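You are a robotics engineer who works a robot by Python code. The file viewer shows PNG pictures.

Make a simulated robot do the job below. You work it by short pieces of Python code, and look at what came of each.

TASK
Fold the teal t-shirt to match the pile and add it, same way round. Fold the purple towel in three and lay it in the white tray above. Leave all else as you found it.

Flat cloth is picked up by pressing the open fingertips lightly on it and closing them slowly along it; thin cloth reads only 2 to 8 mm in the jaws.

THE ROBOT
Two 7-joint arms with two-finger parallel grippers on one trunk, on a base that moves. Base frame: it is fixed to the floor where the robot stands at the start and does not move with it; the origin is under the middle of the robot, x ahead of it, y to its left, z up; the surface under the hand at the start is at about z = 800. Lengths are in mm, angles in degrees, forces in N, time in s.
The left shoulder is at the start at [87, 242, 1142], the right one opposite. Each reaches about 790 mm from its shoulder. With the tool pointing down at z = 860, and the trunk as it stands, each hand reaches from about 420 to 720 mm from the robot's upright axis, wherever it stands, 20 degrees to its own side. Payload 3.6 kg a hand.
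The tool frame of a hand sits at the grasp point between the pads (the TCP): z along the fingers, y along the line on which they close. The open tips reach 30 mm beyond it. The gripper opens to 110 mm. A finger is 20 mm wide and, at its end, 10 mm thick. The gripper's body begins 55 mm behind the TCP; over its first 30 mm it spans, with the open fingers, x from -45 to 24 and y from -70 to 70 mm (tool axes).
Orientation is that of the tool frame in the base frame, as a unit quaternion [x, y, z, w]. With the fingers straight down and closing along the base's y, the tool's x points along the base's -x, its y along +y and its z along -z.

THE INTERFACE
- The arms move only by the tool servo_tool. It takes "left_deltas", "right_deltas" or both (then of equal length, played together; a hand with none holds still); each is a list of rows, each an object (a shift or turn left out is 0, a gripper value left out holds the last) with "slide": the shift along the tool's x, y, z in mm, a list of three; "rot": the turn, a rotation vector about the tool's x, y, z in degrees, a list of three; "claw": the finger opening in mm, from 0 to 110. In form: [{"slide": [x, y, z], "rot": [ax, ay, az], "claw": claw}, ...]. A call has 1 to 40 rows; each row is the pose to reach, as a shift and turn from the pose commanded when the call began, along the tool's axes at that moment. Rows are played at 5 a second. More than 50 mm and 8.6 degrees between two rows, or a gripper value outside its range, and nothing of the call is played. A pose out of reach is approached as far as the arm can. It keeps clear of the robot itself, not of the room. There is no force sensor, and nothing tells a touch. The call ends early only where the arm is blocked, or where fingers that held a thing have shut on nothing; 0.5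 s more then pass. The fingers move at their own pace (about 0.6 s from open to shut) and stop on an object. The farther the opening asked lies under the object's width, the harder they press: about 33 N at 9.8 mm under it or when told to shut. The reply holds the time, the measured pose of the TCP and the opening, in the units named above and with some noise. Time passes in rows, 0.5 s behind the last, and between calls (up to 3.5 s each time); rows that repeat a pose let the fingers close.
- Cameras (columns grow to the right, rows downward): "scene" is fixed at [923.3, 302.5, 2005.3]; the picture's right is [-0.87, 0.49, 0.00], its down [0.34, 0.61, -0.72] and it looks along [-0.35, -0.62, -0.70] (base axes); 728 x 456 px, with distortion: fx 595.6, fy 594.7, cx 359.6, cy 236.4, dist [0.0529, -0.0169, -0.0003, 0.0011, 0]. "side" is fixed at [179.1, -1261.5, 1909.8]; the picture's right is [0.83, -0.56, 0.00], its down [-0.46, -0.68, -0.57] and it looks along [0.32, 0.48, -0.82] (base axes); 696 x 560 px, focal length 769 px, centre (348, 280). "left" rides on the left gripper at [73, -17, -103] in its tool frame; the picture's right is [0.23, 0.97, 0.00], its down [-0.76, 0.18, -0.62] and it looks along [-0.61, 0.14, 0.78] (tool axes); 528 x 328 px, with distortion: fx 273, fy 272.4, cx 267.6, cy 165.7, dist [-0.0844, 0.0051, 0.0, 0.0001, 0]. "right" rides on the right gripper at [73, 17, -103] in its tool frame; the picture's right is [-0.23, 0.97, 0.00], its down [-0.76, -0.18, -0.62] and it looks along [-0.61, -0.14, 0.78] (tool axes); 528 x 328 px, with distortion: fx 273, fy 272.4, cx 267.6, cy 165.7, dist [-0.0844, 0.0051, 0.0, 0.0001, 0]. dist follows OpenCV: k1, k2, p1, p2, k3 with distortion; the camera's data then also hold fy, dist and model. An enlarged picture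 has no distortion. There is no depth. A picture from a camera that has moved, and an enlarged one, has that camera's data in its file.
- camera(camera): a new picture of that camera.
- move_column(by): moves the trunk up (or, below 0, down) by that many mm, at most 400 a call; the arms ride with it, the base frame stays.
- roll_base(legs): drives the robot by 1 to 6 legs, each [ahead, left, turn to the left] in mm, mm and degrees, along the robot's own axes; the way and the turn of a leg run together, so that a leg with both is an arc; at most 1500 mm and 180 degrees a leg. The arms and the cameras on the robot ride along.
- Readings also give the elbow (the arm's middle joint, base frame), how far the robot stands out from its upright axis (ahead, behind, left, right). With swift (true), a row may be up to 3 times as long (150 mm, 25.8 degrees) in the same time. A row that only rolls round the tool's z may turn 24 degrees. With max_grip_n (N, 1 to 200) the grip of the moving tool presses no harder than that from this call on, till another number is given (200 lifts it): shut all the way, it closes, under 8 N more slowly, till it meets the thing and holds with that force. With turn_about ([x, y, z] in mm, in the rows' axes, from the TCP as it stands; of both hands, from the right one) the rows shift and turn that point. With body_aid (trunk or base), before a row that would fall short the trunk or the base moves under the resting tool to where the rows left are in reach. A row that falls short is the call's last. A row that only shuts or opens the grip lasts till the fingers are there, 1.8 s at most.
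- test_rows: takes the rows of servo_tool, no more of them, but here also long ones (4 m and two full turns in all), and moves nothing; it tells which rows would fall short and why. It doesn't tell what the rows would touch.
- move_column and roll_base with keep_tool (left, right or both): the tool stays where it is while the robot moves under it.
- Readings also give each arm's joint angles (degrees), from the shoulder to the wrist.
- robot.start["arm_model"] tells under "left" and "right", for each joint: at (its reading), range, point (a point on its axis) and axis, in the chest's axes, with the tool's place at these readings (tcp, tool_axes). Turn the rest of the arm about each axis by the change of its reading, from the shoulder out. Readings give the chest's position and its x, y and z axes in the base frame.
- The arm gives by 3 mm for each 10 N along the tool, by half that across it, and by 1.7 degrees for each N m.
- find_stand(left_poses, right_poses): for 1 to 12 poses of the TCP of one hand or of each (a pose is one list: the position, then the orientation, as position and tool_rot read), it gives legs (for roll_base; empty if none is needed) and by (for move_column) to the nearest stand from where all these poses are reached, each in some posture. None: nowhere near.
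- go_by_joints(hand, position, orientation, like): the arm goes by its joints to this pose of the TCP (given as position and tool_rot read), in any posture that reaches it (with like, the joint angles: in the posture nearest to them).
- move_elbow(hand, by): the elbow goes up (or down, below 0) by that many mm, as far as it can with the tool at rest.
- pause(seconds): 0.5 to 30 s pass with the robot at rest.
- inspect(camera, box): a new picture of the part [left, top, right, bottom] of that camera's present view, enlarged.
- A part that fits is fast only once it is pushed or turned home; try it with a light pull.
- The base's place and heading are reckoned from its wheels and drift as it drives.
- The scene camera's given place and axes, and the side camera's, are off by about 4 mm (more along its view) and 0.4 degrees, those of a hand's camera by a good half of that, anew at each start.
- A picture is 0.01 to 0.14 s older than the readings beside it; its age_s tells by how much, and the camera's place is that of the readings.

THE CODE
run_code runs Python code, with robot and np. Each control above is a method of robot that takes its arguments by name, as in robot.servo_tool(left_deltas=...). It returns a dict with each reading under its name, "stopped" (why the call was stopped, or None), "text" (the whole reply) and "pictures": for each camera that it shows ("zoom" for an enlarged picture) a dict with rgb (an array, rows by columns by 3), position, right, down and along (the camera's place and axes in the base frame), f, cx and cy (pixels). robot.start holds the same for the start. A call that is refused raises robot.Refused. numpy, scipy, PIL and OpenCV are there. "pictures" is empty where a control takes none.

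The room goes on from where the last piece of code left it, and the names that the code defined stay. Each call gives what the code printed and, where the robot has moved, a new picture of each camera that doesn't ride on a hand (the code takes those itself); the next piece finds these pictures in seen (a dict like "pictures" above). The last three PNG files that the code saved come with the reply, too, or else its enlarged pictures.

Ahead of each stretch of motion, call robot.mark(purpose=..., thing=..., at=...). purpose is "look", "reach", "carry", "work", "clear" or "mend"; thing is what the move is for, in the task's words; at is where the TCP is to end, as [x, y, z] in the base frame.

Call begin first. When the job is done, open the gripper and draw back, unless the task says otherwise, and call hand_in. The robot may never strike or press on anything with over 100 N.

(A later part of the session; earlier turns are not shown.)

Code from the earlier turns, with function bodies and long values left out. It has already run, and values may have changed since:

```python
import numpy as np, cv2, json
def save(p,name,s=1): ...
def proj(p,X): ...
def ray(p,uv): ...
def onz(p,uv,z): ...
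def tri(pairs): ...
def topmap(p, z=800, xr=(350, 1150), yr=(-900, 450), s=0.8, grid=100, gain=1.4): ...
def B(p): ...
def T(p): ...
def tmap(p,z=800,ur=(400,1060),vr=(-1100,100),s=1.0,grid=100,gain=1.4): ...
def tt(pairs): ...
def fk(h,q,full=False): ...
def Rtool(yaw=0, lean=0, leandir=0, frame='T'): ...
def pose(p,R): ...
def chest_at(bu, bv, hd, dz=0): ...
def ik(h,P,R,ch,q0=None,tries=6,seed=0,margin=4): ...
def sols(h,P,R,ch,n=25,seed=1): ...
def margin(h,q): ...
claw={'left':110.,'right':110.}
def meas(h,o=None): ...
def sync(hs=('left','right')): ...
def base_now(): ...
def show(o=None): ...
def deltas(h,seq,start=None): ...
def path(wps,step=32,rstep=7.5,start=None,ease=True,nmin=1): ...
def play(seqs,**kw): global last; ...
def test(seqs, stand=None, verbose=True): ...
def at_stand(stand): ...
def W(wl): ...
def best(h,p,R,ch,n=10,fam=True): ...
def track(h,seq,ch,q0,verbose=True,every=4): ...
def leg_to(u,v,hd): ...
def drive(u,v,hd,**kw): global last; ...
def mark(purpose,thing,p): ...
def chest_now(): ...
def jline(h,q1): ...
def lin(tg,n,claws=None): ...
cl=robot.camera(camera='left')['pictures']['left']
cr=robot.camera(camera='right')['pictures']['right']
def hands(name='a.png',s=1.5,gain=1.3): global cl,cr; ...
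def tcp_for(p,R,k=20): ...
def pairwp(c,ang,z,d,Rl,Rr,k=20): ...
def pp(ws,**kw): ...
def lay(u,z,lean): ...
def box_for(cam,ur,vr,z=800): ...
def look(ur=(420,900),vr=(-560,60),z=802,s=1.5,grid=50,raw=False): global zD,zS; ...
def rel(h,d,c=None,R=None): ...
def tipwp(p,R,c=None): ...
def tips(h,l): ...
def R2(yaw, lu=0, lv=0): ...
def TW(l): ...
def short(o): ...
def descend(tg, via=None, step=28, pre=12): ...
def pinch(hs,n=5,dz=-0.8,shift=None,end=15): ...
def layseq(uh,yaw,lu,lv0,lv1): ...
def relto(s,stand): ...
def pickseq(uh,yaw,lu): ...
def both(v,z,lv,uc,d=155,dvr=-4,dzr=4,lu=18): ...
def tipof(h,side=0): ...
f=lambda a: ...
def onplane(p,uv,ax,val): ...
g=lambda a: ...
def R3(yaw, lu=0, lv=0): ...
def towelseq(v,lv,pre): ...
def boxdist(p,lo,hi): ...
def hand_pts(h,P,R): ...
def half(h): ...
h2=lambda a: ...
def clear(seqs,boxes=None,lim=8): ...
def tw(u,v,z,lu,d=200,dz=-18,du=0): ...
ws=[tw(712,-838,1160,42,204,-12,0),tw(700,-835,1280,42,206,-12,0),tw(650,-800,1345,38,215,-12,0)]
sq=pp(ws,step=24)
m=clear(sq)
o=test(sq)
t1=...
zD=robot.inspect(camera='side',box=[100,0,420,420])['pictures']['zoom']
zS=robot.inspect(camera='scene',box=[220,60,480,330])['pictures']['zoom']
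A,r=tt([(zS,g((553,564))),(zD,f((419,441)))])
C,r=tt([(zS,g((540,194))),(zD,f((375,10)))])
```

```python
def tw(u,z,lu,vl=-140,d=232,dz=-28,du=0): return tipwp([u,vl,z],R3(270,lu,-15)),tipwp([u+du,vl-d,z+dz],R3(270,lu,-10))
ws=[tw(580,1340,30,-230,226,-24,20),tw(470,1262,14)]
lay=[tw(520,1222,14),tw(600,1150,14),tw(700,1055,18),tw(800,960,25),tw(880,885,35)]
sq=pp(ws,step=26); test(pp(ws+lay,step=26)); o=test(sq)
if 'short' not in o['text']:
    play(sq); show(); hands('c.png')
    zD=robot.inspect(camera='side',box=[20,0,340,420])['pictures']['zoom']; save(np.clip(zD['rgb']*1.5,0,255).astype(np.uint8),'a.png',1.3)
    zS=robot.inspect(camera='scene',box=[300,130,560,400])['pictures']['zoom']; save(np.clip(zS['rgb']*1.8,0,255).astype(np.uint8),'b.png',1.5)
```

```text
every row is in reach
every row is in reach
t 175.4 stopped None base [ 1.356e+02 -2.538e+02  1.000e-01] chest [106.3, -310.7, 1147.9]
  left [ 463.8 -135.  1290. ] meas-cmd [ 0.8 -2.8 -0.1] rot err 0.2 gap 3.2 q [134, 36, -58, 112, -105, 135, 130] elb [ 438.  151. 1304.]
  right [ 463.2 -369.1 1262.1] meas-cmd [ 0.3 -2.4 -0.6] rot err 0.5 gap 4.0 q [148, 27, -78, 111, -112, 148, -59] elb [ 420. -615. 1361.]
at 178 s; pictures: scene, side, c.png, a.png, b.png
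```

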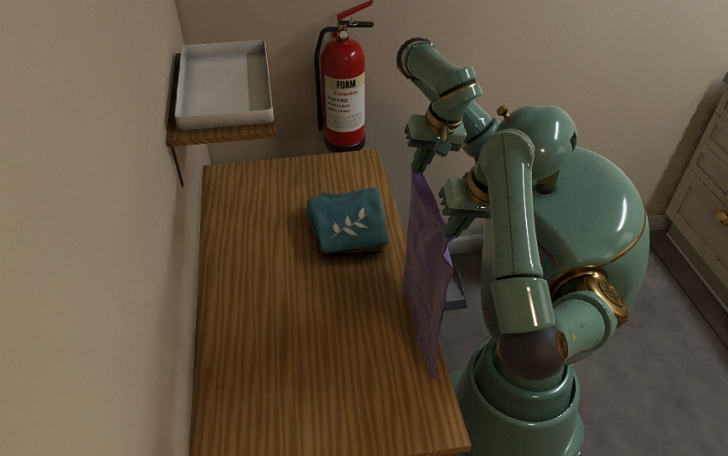

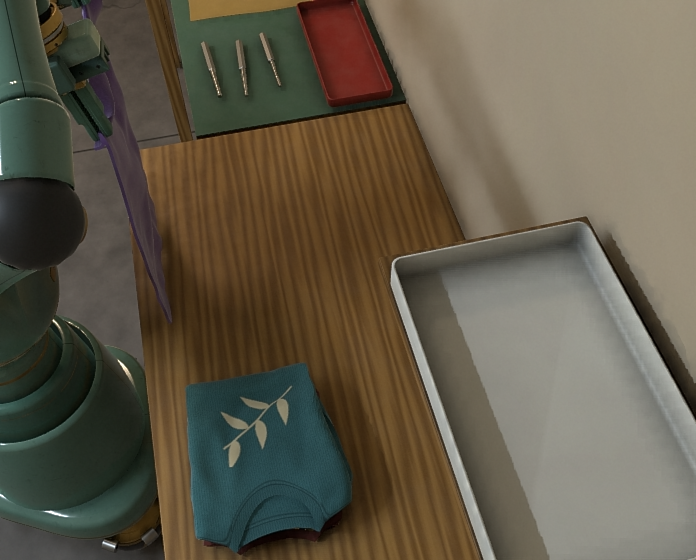

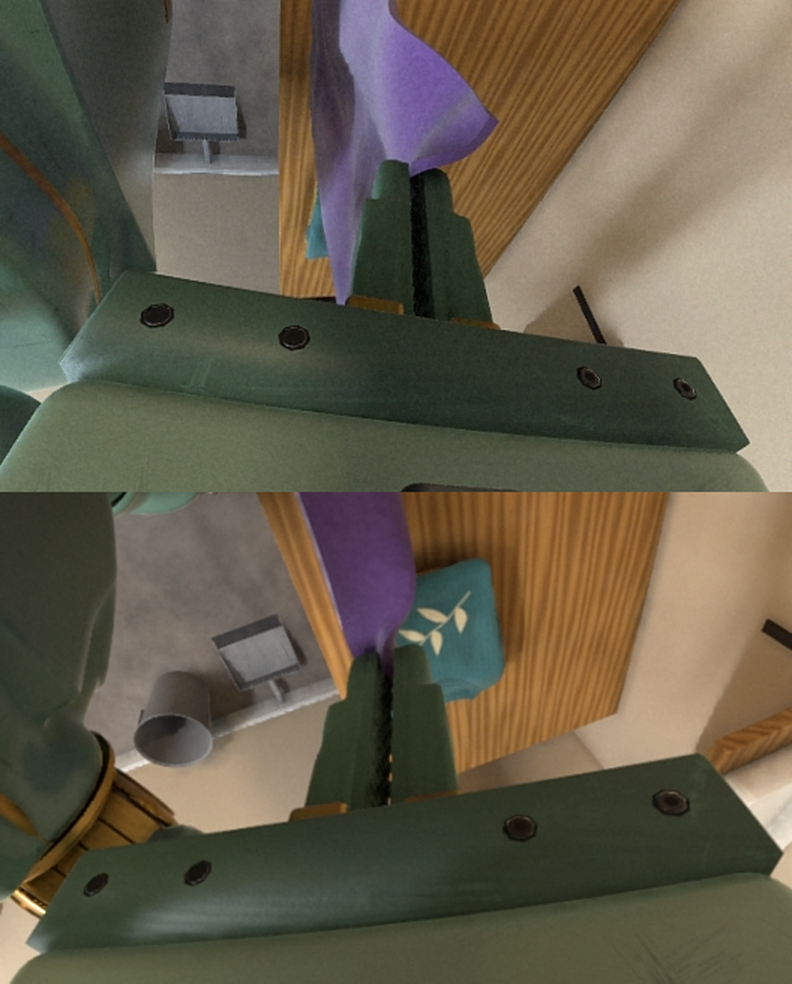

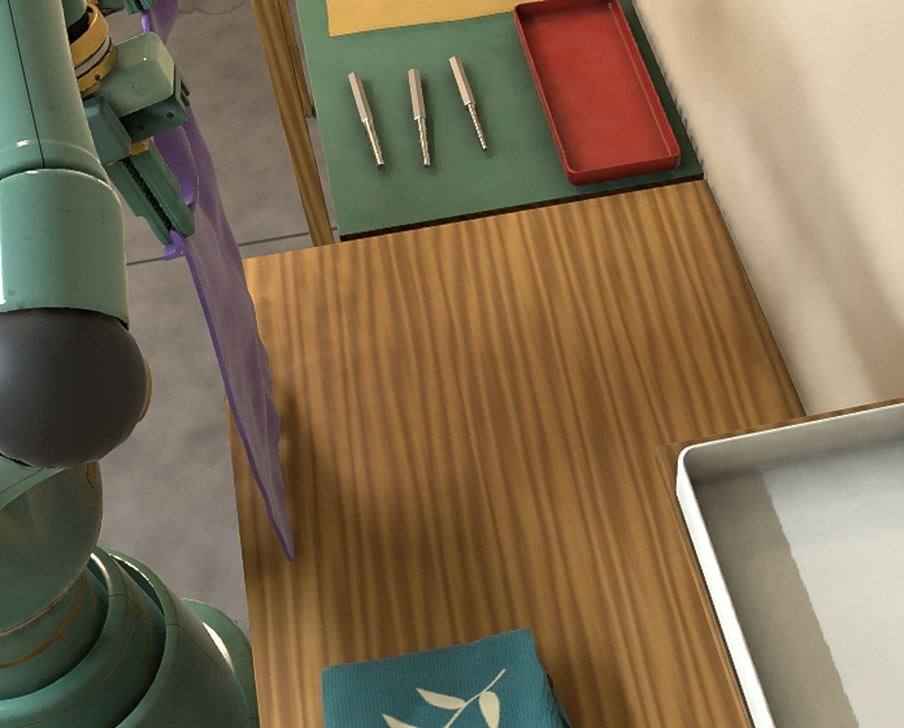

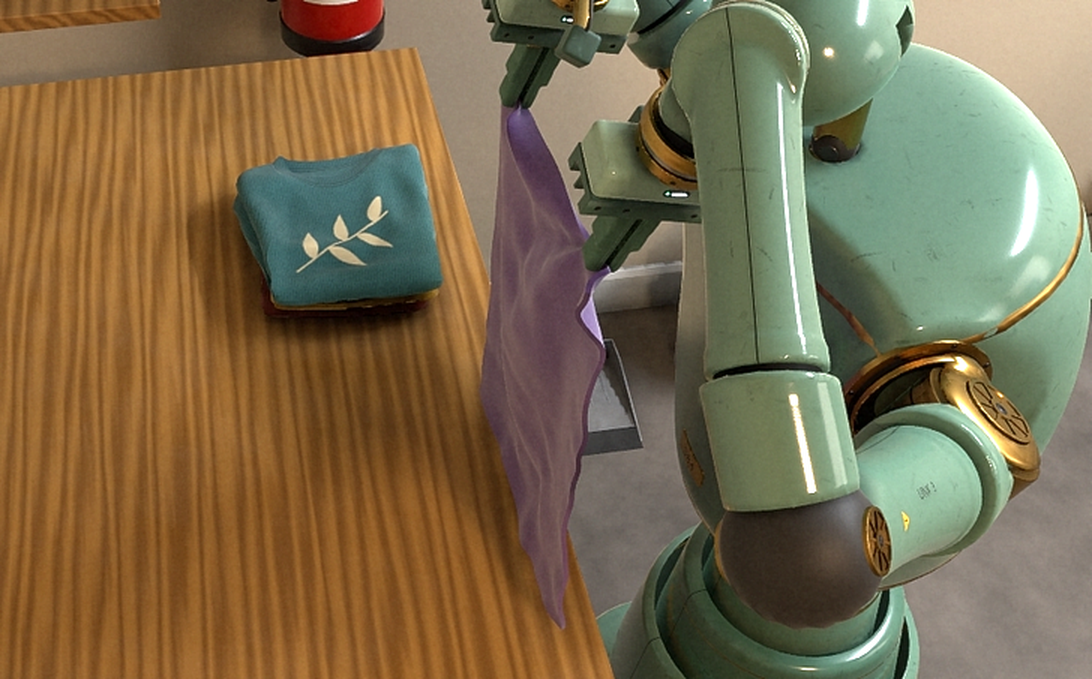

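```python
sync()
mark('work','purple towel',[865,-132,920])
ws=[tw(515,1230,14),tw(595,1168,14),tw(695,1075,18),tw(795,980,25),tw(878,897,34)]
sq=pp(ws,step=24); o=test(sq)
if 'short' not in o['text']:
    play(sq); show(); hands('c.png'); look(ur=(430,950),vr=(-480,-20),z=802,s=1.5)
```

```text
every row is in reach
t 184.9 stopped None base [ 1.356e+02 -2.538e+02  1.000e-01] chest [106.4, -310.6, 1148.4]
  left [ 860.9 -131.7  920.7] meas-cmd [-0.9  0.5 -0.3] rot err 0.1 gap 3.5 q [84, 22, -73, 63, -135, 67, 108] elb [ 515.   76. 1070.]
  right [ 859.6 -368.5  891.3] meas-cmd [-1.9 -1.7 -2.2] rot err 0.5 gap 4.0 q [95, 9, -100, 53, -144, 76, -52] elb [ 536. -514. 1108.]
at 185 s; pictures: scene, side, c.png, a.png, b.png
```

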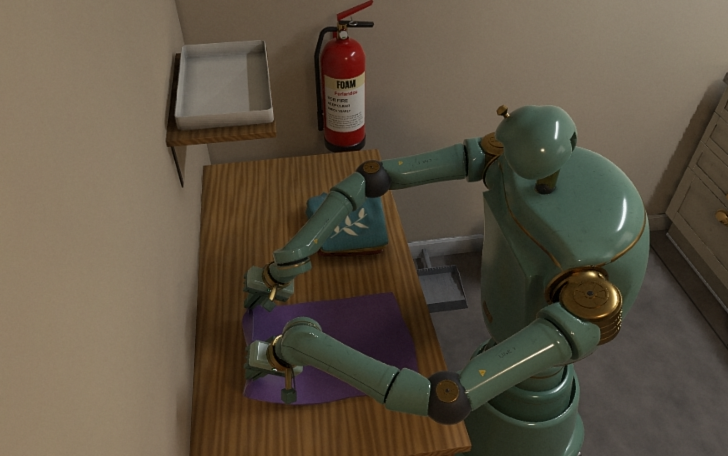

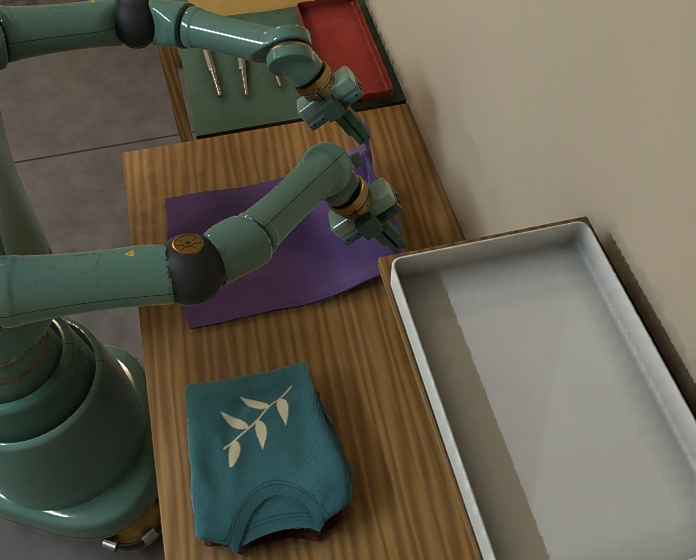

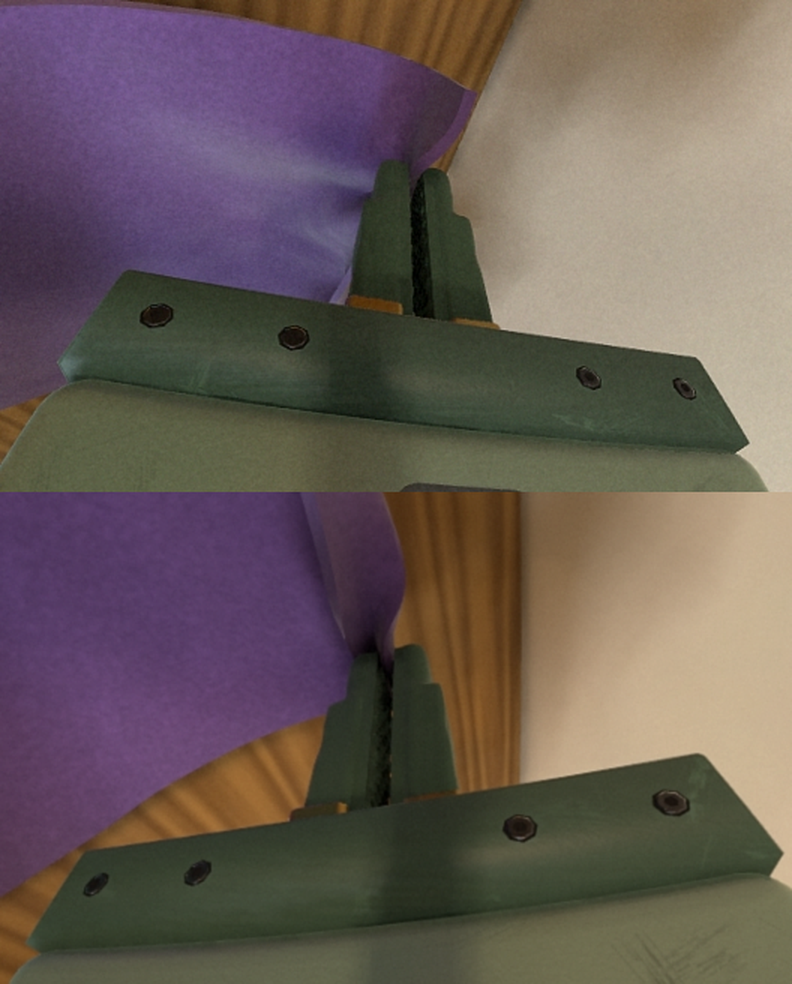

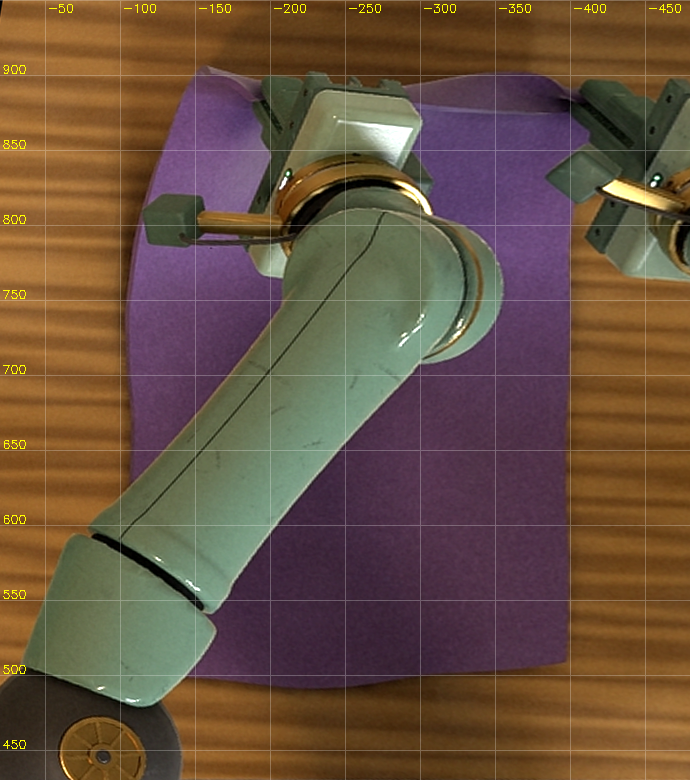

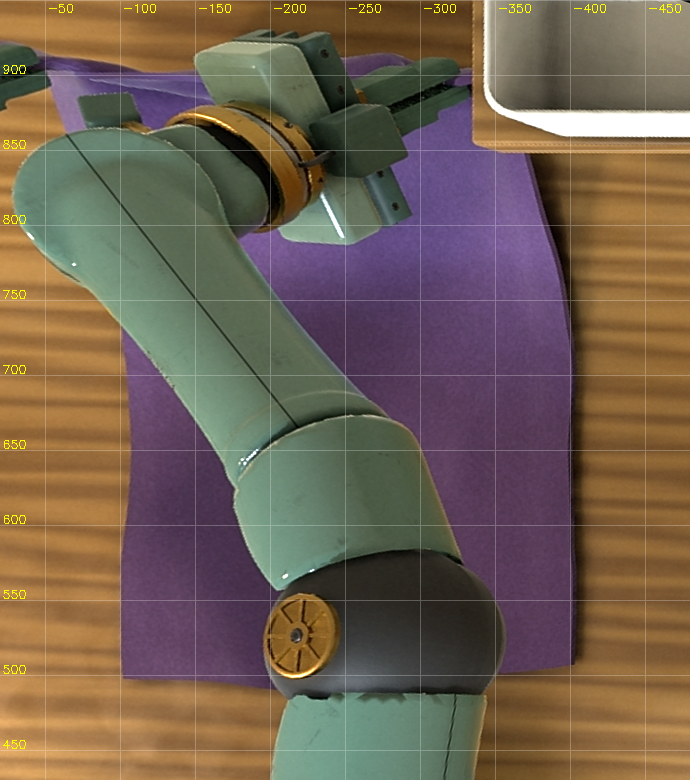

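```python
mark('work','purple towel',[650,-132,836])
def t2w(ul,zl,ur,zr,lu,c=None): return tipwp([ul,-140,zl],R3(270,lu,-15),c),tipwp([ur,-374,zr],R3(270,lu,-10),c)
ws=[t2w(835,912,840,886,30),t2w(775,908,790,886,26),t2w(712,868,736,858,27),t2w(668,814,697,819,32)]
sq=pp(ws,step=20); o=test(sq)
if 'short' not in o['text']:
    play(sq); show(); hands('c.png'); look(ur=(430,900),vr=(-480,-20),z=806,s=1.6)
```

```text
every row is in reach
t 188.7 stopped None base [ 1.356e+02 -2.538e+02  1.000e-01] chest [107.1, -310.7, 1147.1]
  left [ 652.3 -131.7  839. ] meas-cmd [-0.4  0.6  0.4] rot err 0.5 gap 3.2 q [68, 44, -80, 116, -164, 75, 141] elb [ 434.  182. 1016.]
  right [ 679.  -369.4  843.2] meas-cmd [-2.3 -0.7 -0.9] rot err 0.6 gap 4.0 q [101, 22, -116, 104, -157, 90, -18] elb [ 525. -590. 1131.]
at 189 s; pictures: scene, side, c.png, a.png, b.png
```

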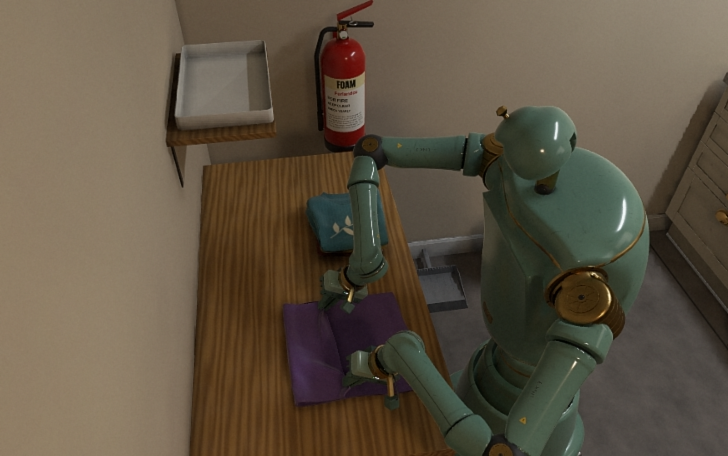

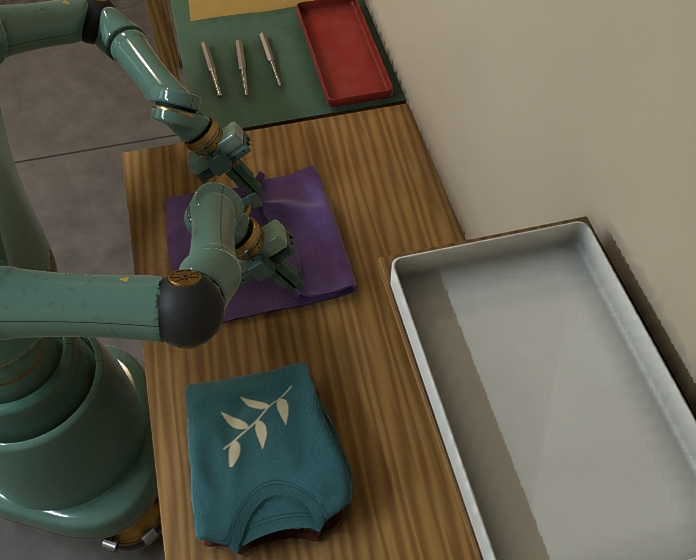

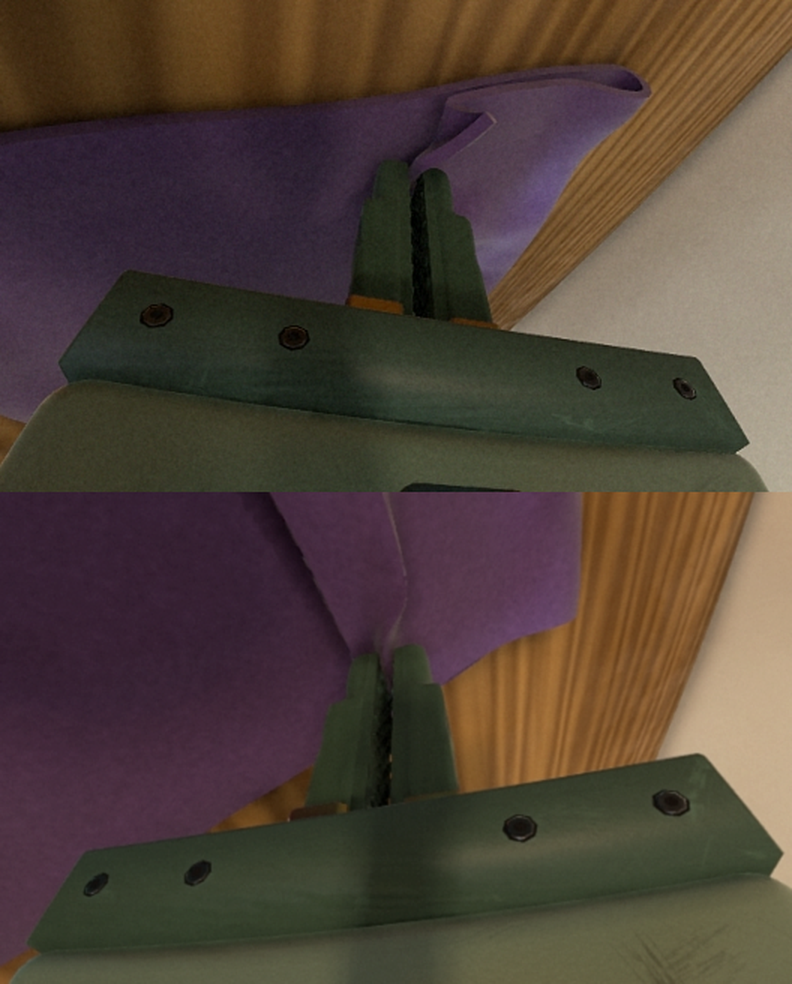

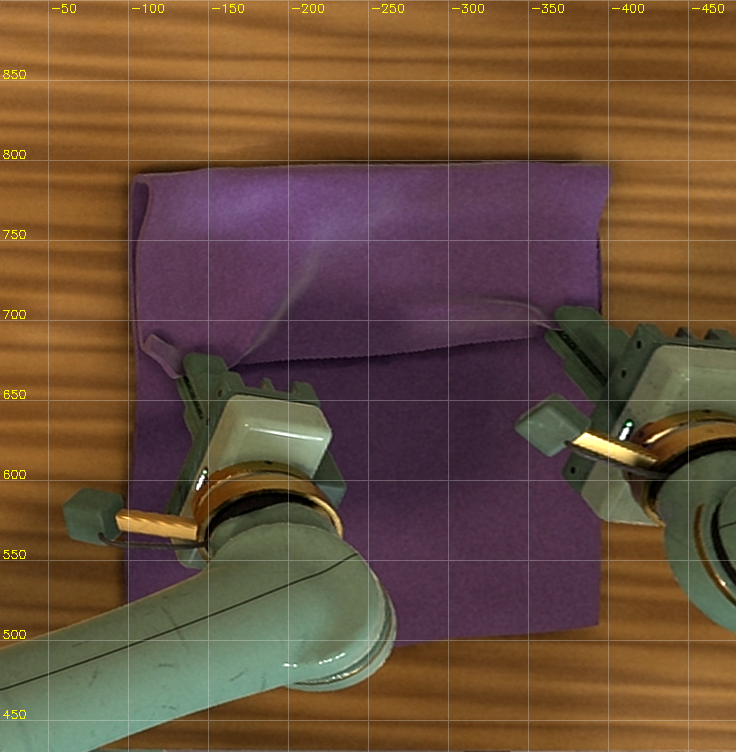

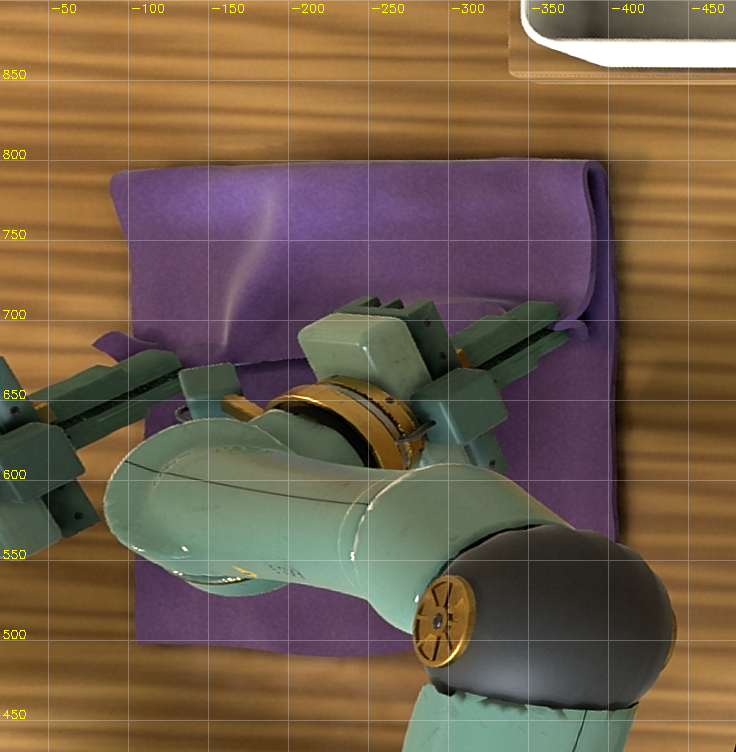

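```python
mark('reach','purple towel',[528,-122,830])
prof=[(0,1,30,14),(-3,3,27,24),(-12,3,22,None),(-26,3,16,None),(-42,5,10,None),(-58,16,6,None),(-78,38,3,32)]
sq={'left':tips('left',[([668+du,-140,814+dz],R3(270,lu,-15+min(i,5)*1.5),c) for i,(du,dz,lu,c) in enumerate(prof)]),
    'right':tips('right',[([697+du*1.15,-374,819+dz],R3(270,lu,-10+min(i,5)*1.5),c) for i,(du,dz,lu,c) in enumerate(prof)])}
s1={h:sq[h][-1][:2] for h in sq}; c0=dict(claw); claw.update(left=32,right=32)
s2=path({'left':[tipwp([540,-126,872],R3(270,0,0),34)],'right':[tipwp([545,-384,876],R3(270,0,0),34)]},start=s1,step=26,ease=False)
sq={h:sq[h]+s2[h] for h in sq}; o=test(sq)
if 'short' not in o['text']:
    play(sq); show(); hands('c.png'); look(ur=(430,900),vr=(-480,-20),z=806,s=1.6)
else: claw.update(c0)
```

```text
every row is in reach
t 191.3 stopped None base [ 1.356e+02 -2.538e+02  1.000e-01] chest [106.9, -310.6, 1147.6]
  left [ 539.4 -125.1  903.2] meas-cmd [-0.6  0.9  1.2] rot err 0.3 gap 32.2 q [87, 39, -85, 123, -138, 113, 137] elb [ 480.  159. 1085.]
  right [ 543.6 -384.3  905.8] meas-cmd [-1.4 -0.3 -0.2] rot err 0.5 gap 32.0 q [105, 37, -104, 122, -121, 94, -33] elb [ 491. -663. 1156.]
at 191 s; pictures: scene, side, c.png, a.png, b.png
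```

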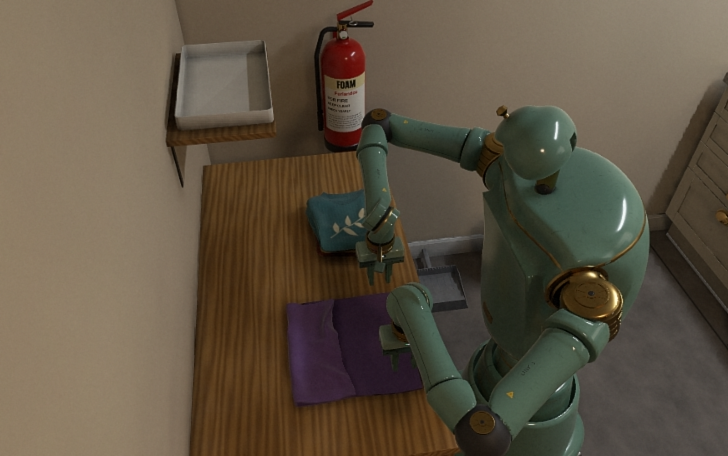

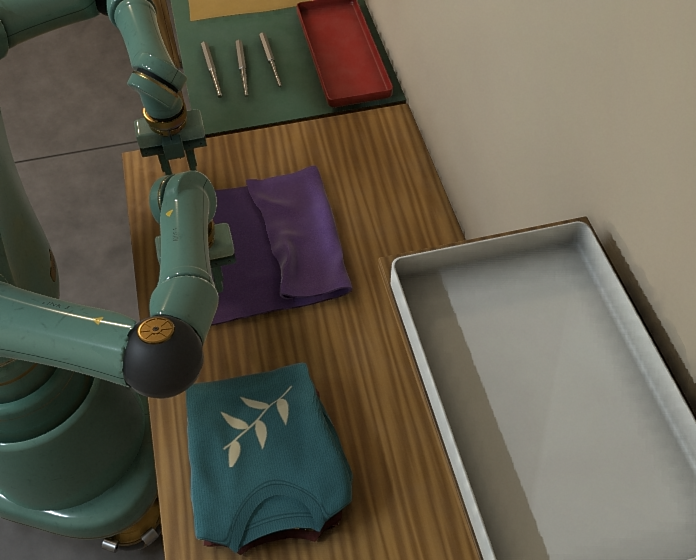

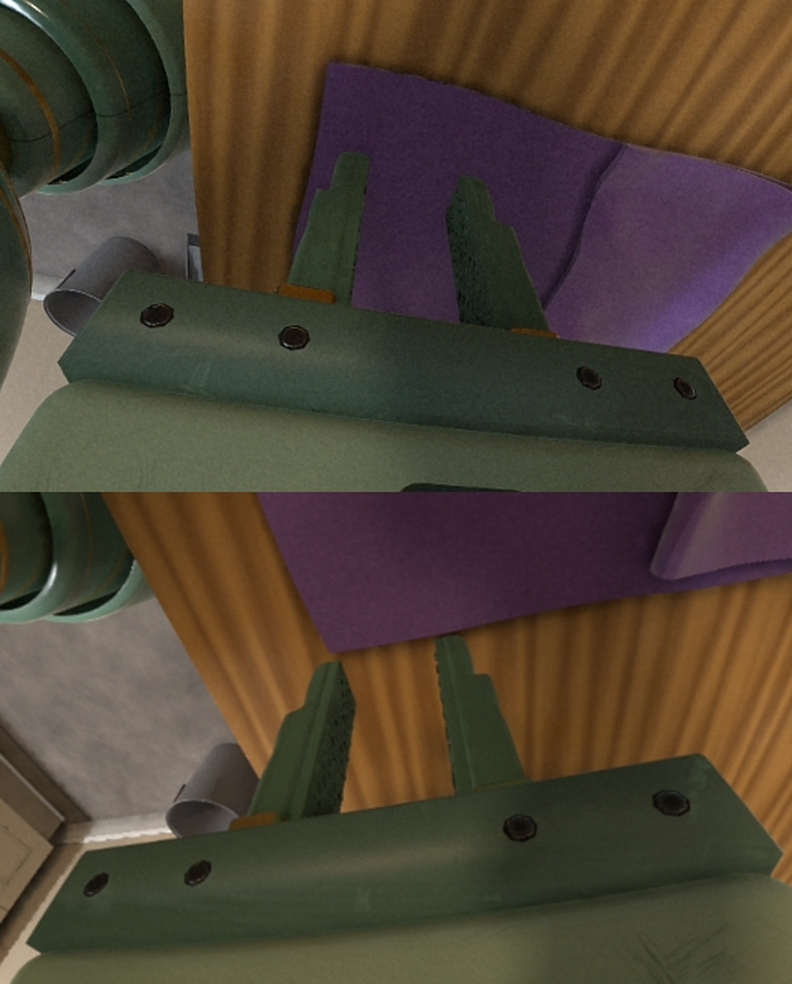

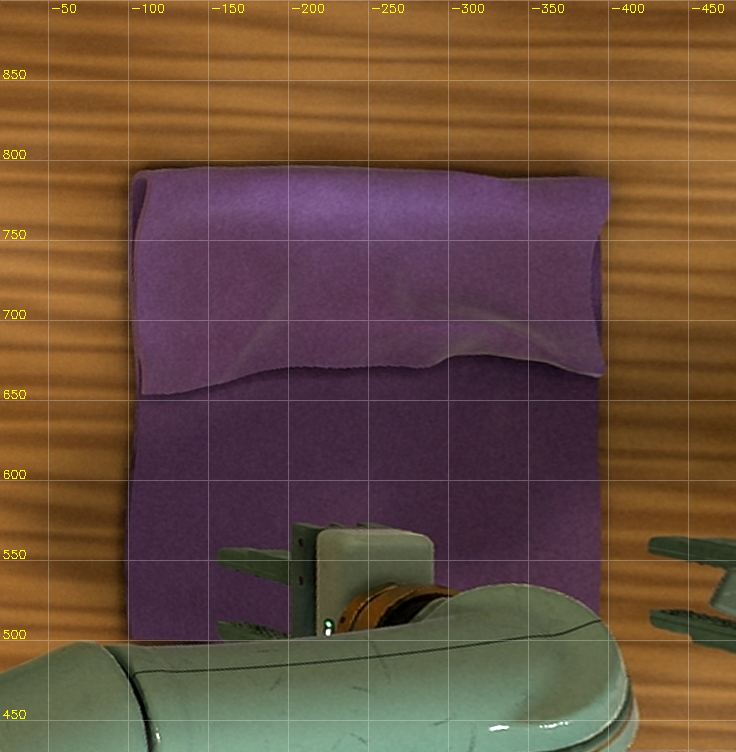

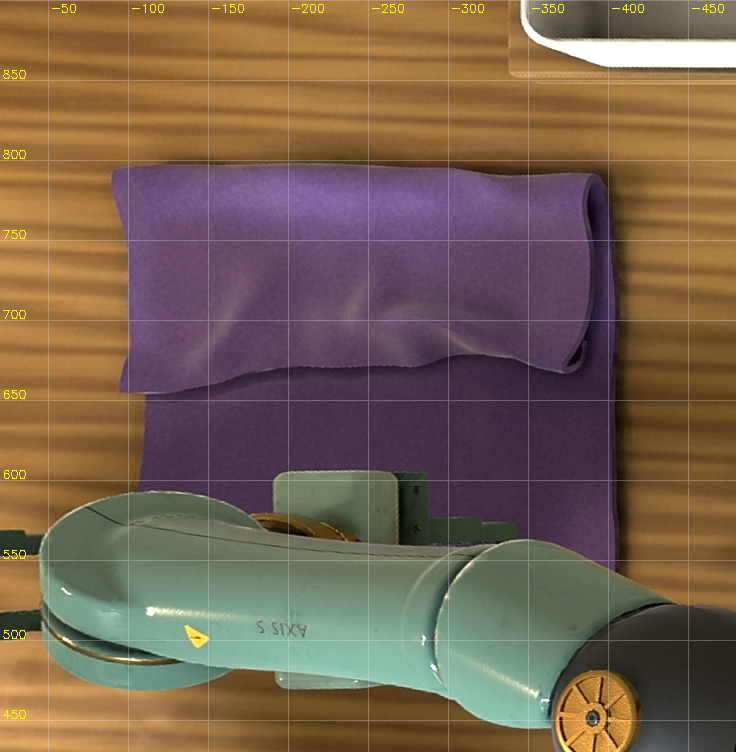

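```python
t2=robot.inspect(camera='side',box=[255,220,365,315])['pictures']['zoom']; save(np.clip(t2['rgb'].astype(float)*2,0,255).astype(np.uint8),'a.png',1.2)
t1=robot.inspect(camera='scene',box=[280,290,380,365])['pictures']['zoom']; save(np.clip(t1['rgb'].astype(float)*2.5,0,255).astype(np.uint8),'b.png',1.2)
save(np.hstack([tmap(cl,z=802,ur=(460,820),vr=(-220,-40),s=2,grid=50),tmap(cr,z=806,ur=(460,820),vr=(-480,-300),s=2,grid=50)]),'c.png')
```

```text
at 191 s; pictures: a.png, b.png, c.png
```

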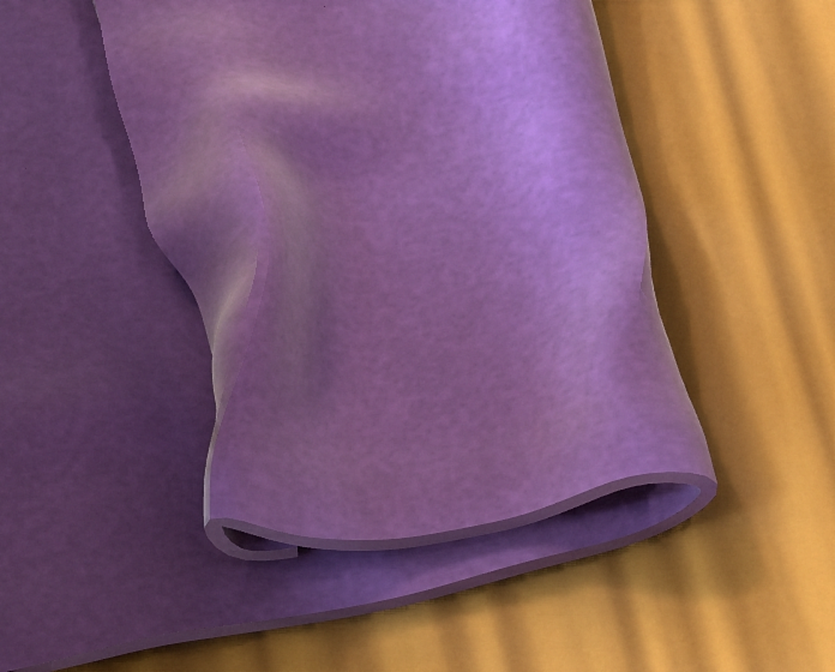

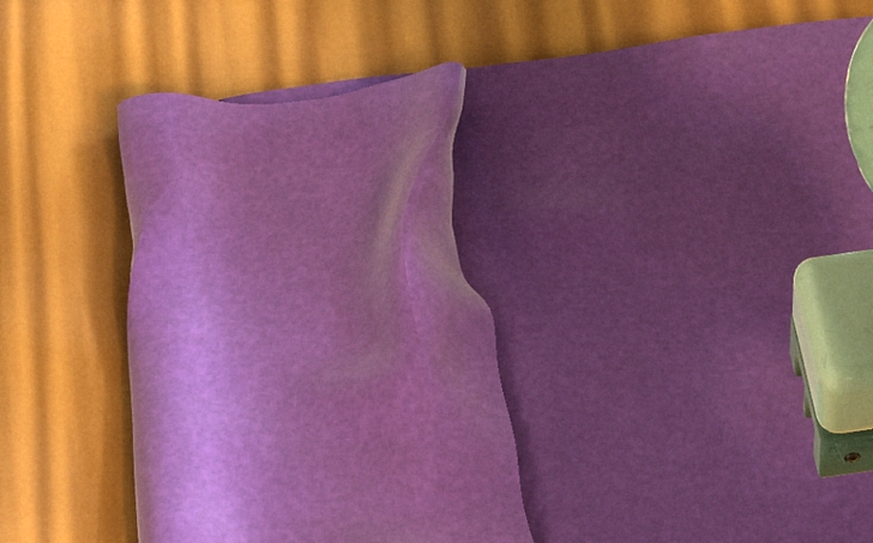

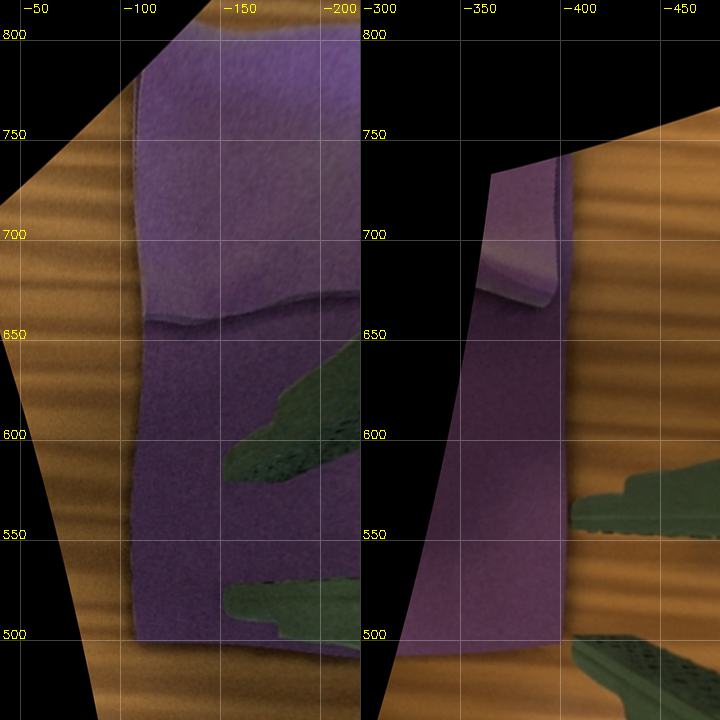

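```python
mark('mend','purple towel',[702,-383,843])
Rv=R3(270,0,0)
sq=path({'right':[tipwp([630,-383,858],Rv,10),tipwp([660,-383,830],Rv,4)]},step=26)
sq['right']+=tips('right',[([662,-383,820],Rv,None),([663,-383,815.5],Rv,None),([670,-383,815],Rv,None),([679,-383,814.5],Rv,None),([688,-383,814],Rv,None),([697,-383,813.5],Rv,None),([704,-383,814],Rv,None),([708,-383,826],Rv,None),([700,-383,848],Rv,None),([675,-383,868],Rv,None)])
o=test(sq)
if 'short' not in o['text']:
    play(sq); show(); hands('c.png')
    t2=robot.inspect(camera='side',box=[235,220,365,335])['pictures']['zoom']; save(np.clip(t2['rgb'].astype(float)*2,0,255).astype(np.uint8),'a.png',1.2)
    t1=robot.inspect(camera='scene',box=[280,280,400,370])['pictures']['zoom']; save(np.clip(t1['rgb'].astype(float)*2.5,0,255).astype(np.uint8),'b.png',1.2)
```

```text
every row is in reach
t 195.2 stopped None base [ 1.355e+02 -2.539e+02  1.000e-01] chest [107.0, -310.6, 1147.6]
  left [ 539.3 -124.8  902.4] meas-cmd [-0.7  1.2  0.4] rot err 0.3 gap 32.2 q [87, 39, -85, 123, -138, 113, 137] elb [ 479.  160. 1085.]
  right [ 673.1 -383.6  897. ] meas-cmd [-1.9 -0.6 -1. ] rot err 0.6 gap 4.0 q [104, 28, -105, 90, -114, 92, -55] elb [ 516. -616. 1153.]
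at 195 s; pictures: scene, side, c.png, a.png, b.png
```

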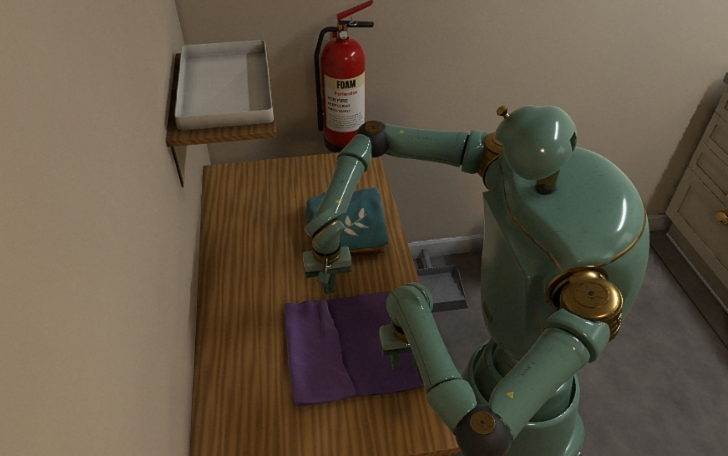

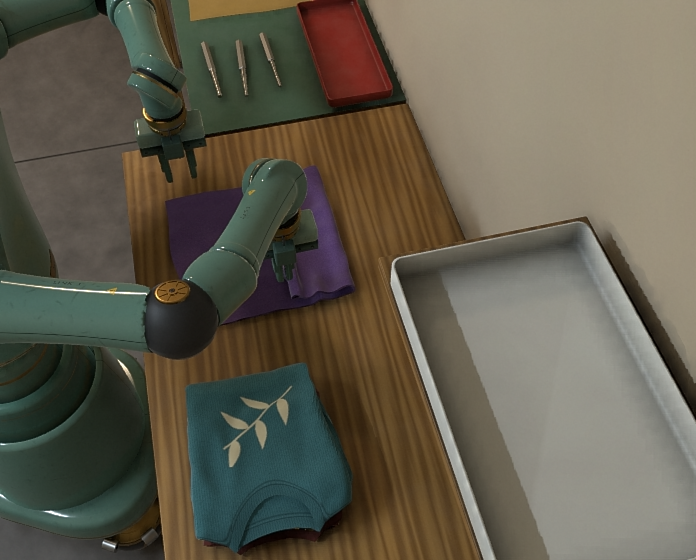

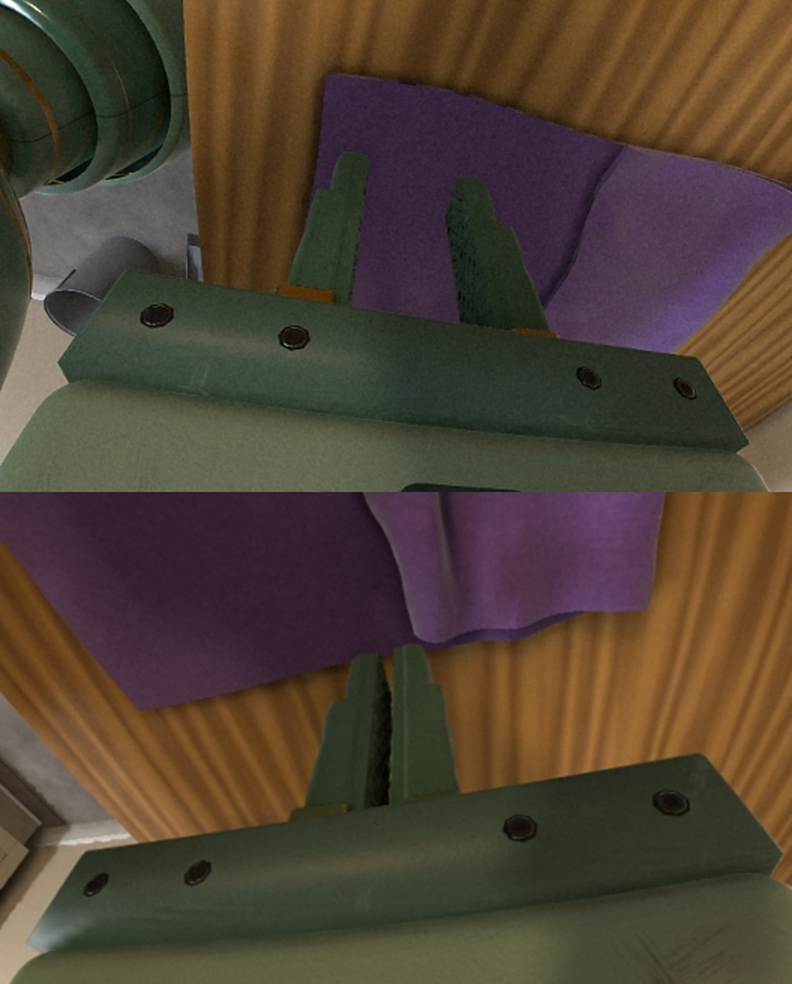

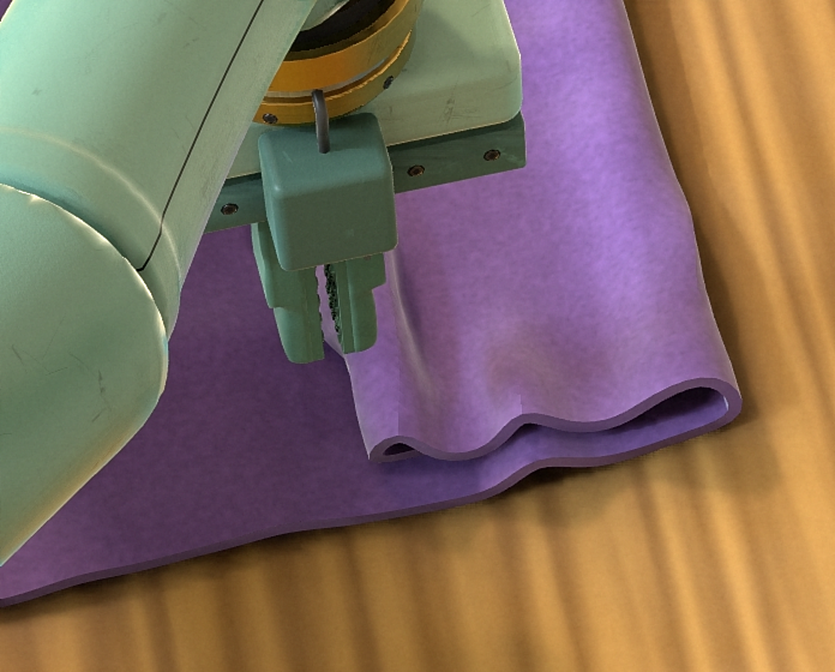

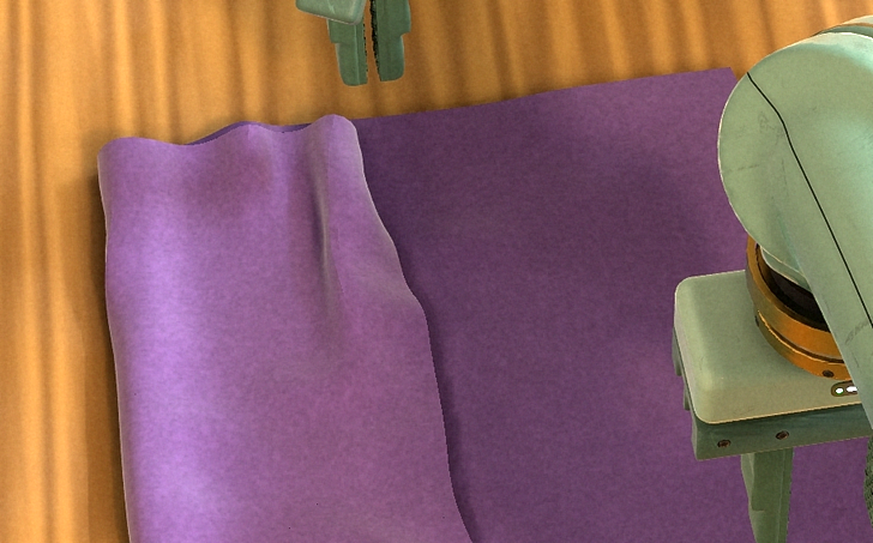

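```python
save(np.hstack([tmap(cr,z=812,ur=(620,820),vr=(-440,-300),s=3.5,grid=25),tmap(t2,z=812,ur=(620,820),vr=(-440,-300),s=3.5,grid=25)]),'a.png')
```

```text
at 195 s; pictures: a.png
```

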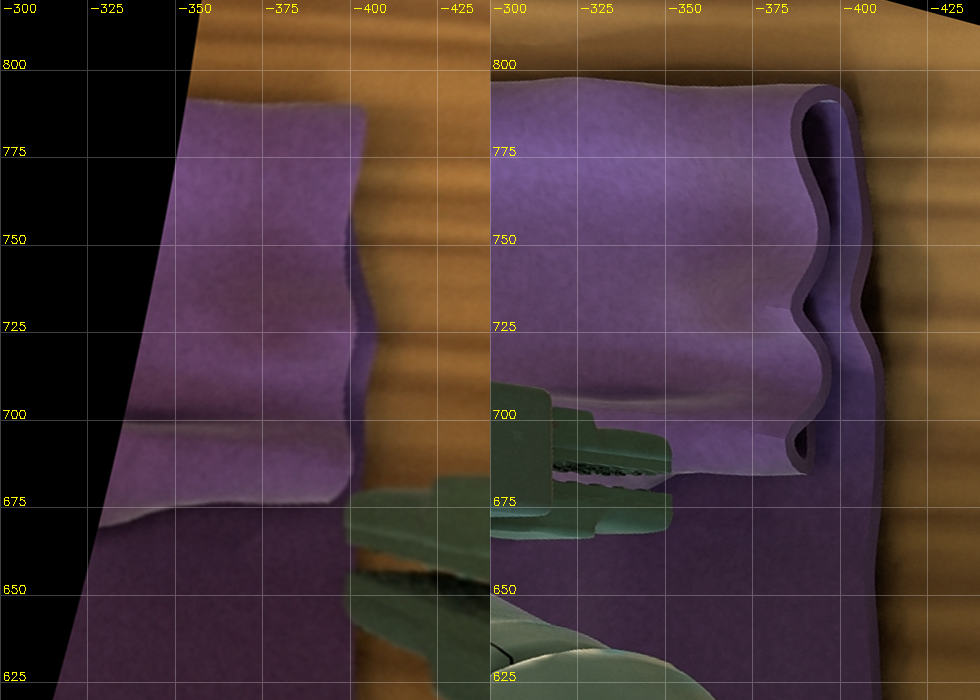

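```python
mark('mend','purple towel',[675,-384,856])
R4=R3(270,4,0)
sq=path({'right':[tipwp([686,-384,835],R4,30),tipwp([687,-384,816],R4,30)]},step=20)
sq['right']+=tips('right',[([688,-384,811],R4,None),([688,-384,809],R4,None),([688,-384,808.8],R4,24),([688.5,-384,808.6],R4,18),([689,-384,808.4],R4,12),([689.5,-384,808.2],R4,0),([690,-384,808],R4,0)])
play(sq); show()
sq=path({'right':[tipwp([691,-384,822],R3(270,14,0)),tipwp([695,-384,836],R3(270,38,0))]},step=12)
play(sq); show(); hands('c.png')
t2=robot.inspect(camera='side',box=[235,220,365,335])['pictures']['zoom']; save(np.clip(t2['rgb'].astype(float)*2,0,255).astype(np.uint8),'a.png',1.2)
```

```text
t 203.0 stopped None base [ 1.355e+02 -2.539e+02  1.000e-01] chest [106.1, -310.6, 1147.7]
  left [ 538.8 -124.9  902.7] meas-cmd [-1.2  1.1  0.7] rot err 0.2 gap 32.2 q [87, 39, -85, 123, -138, 113, 137] elb [ 480.  159. 1085.]
  right [ 686.  -385.   838.6] meas-cmd [-1.9 -1.   0.7] rot err 0.6 gap 7.5 q [97, 26, -106, 87, -120, 84, -51] elb [ 517. -610. 1118.]
t 204.8 stopped None base [ 1.356e+02 -2.538e+02  1.000e-01] chest [106.5, -310.8, 1148.0]
  left [ 539.3 -125.   902.5] meas-cmd [-0.7  1.   0.5] rot err 0.3 gap 32.2 q [87, 39, -85, 123, -138, 113, 137] elb [ 480.  159. 1085.]
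  right [ 674.7 -385.3  858.5] meas-cmd [-1.9 -1.3 -1.1] rot err 0.6 gap 7.0 q [103, 31, -119, 114, -164, 79, -9] elb [ 506. -637. 1141.]
at 205 s; pictures: scene, side, c.png, a.png
```

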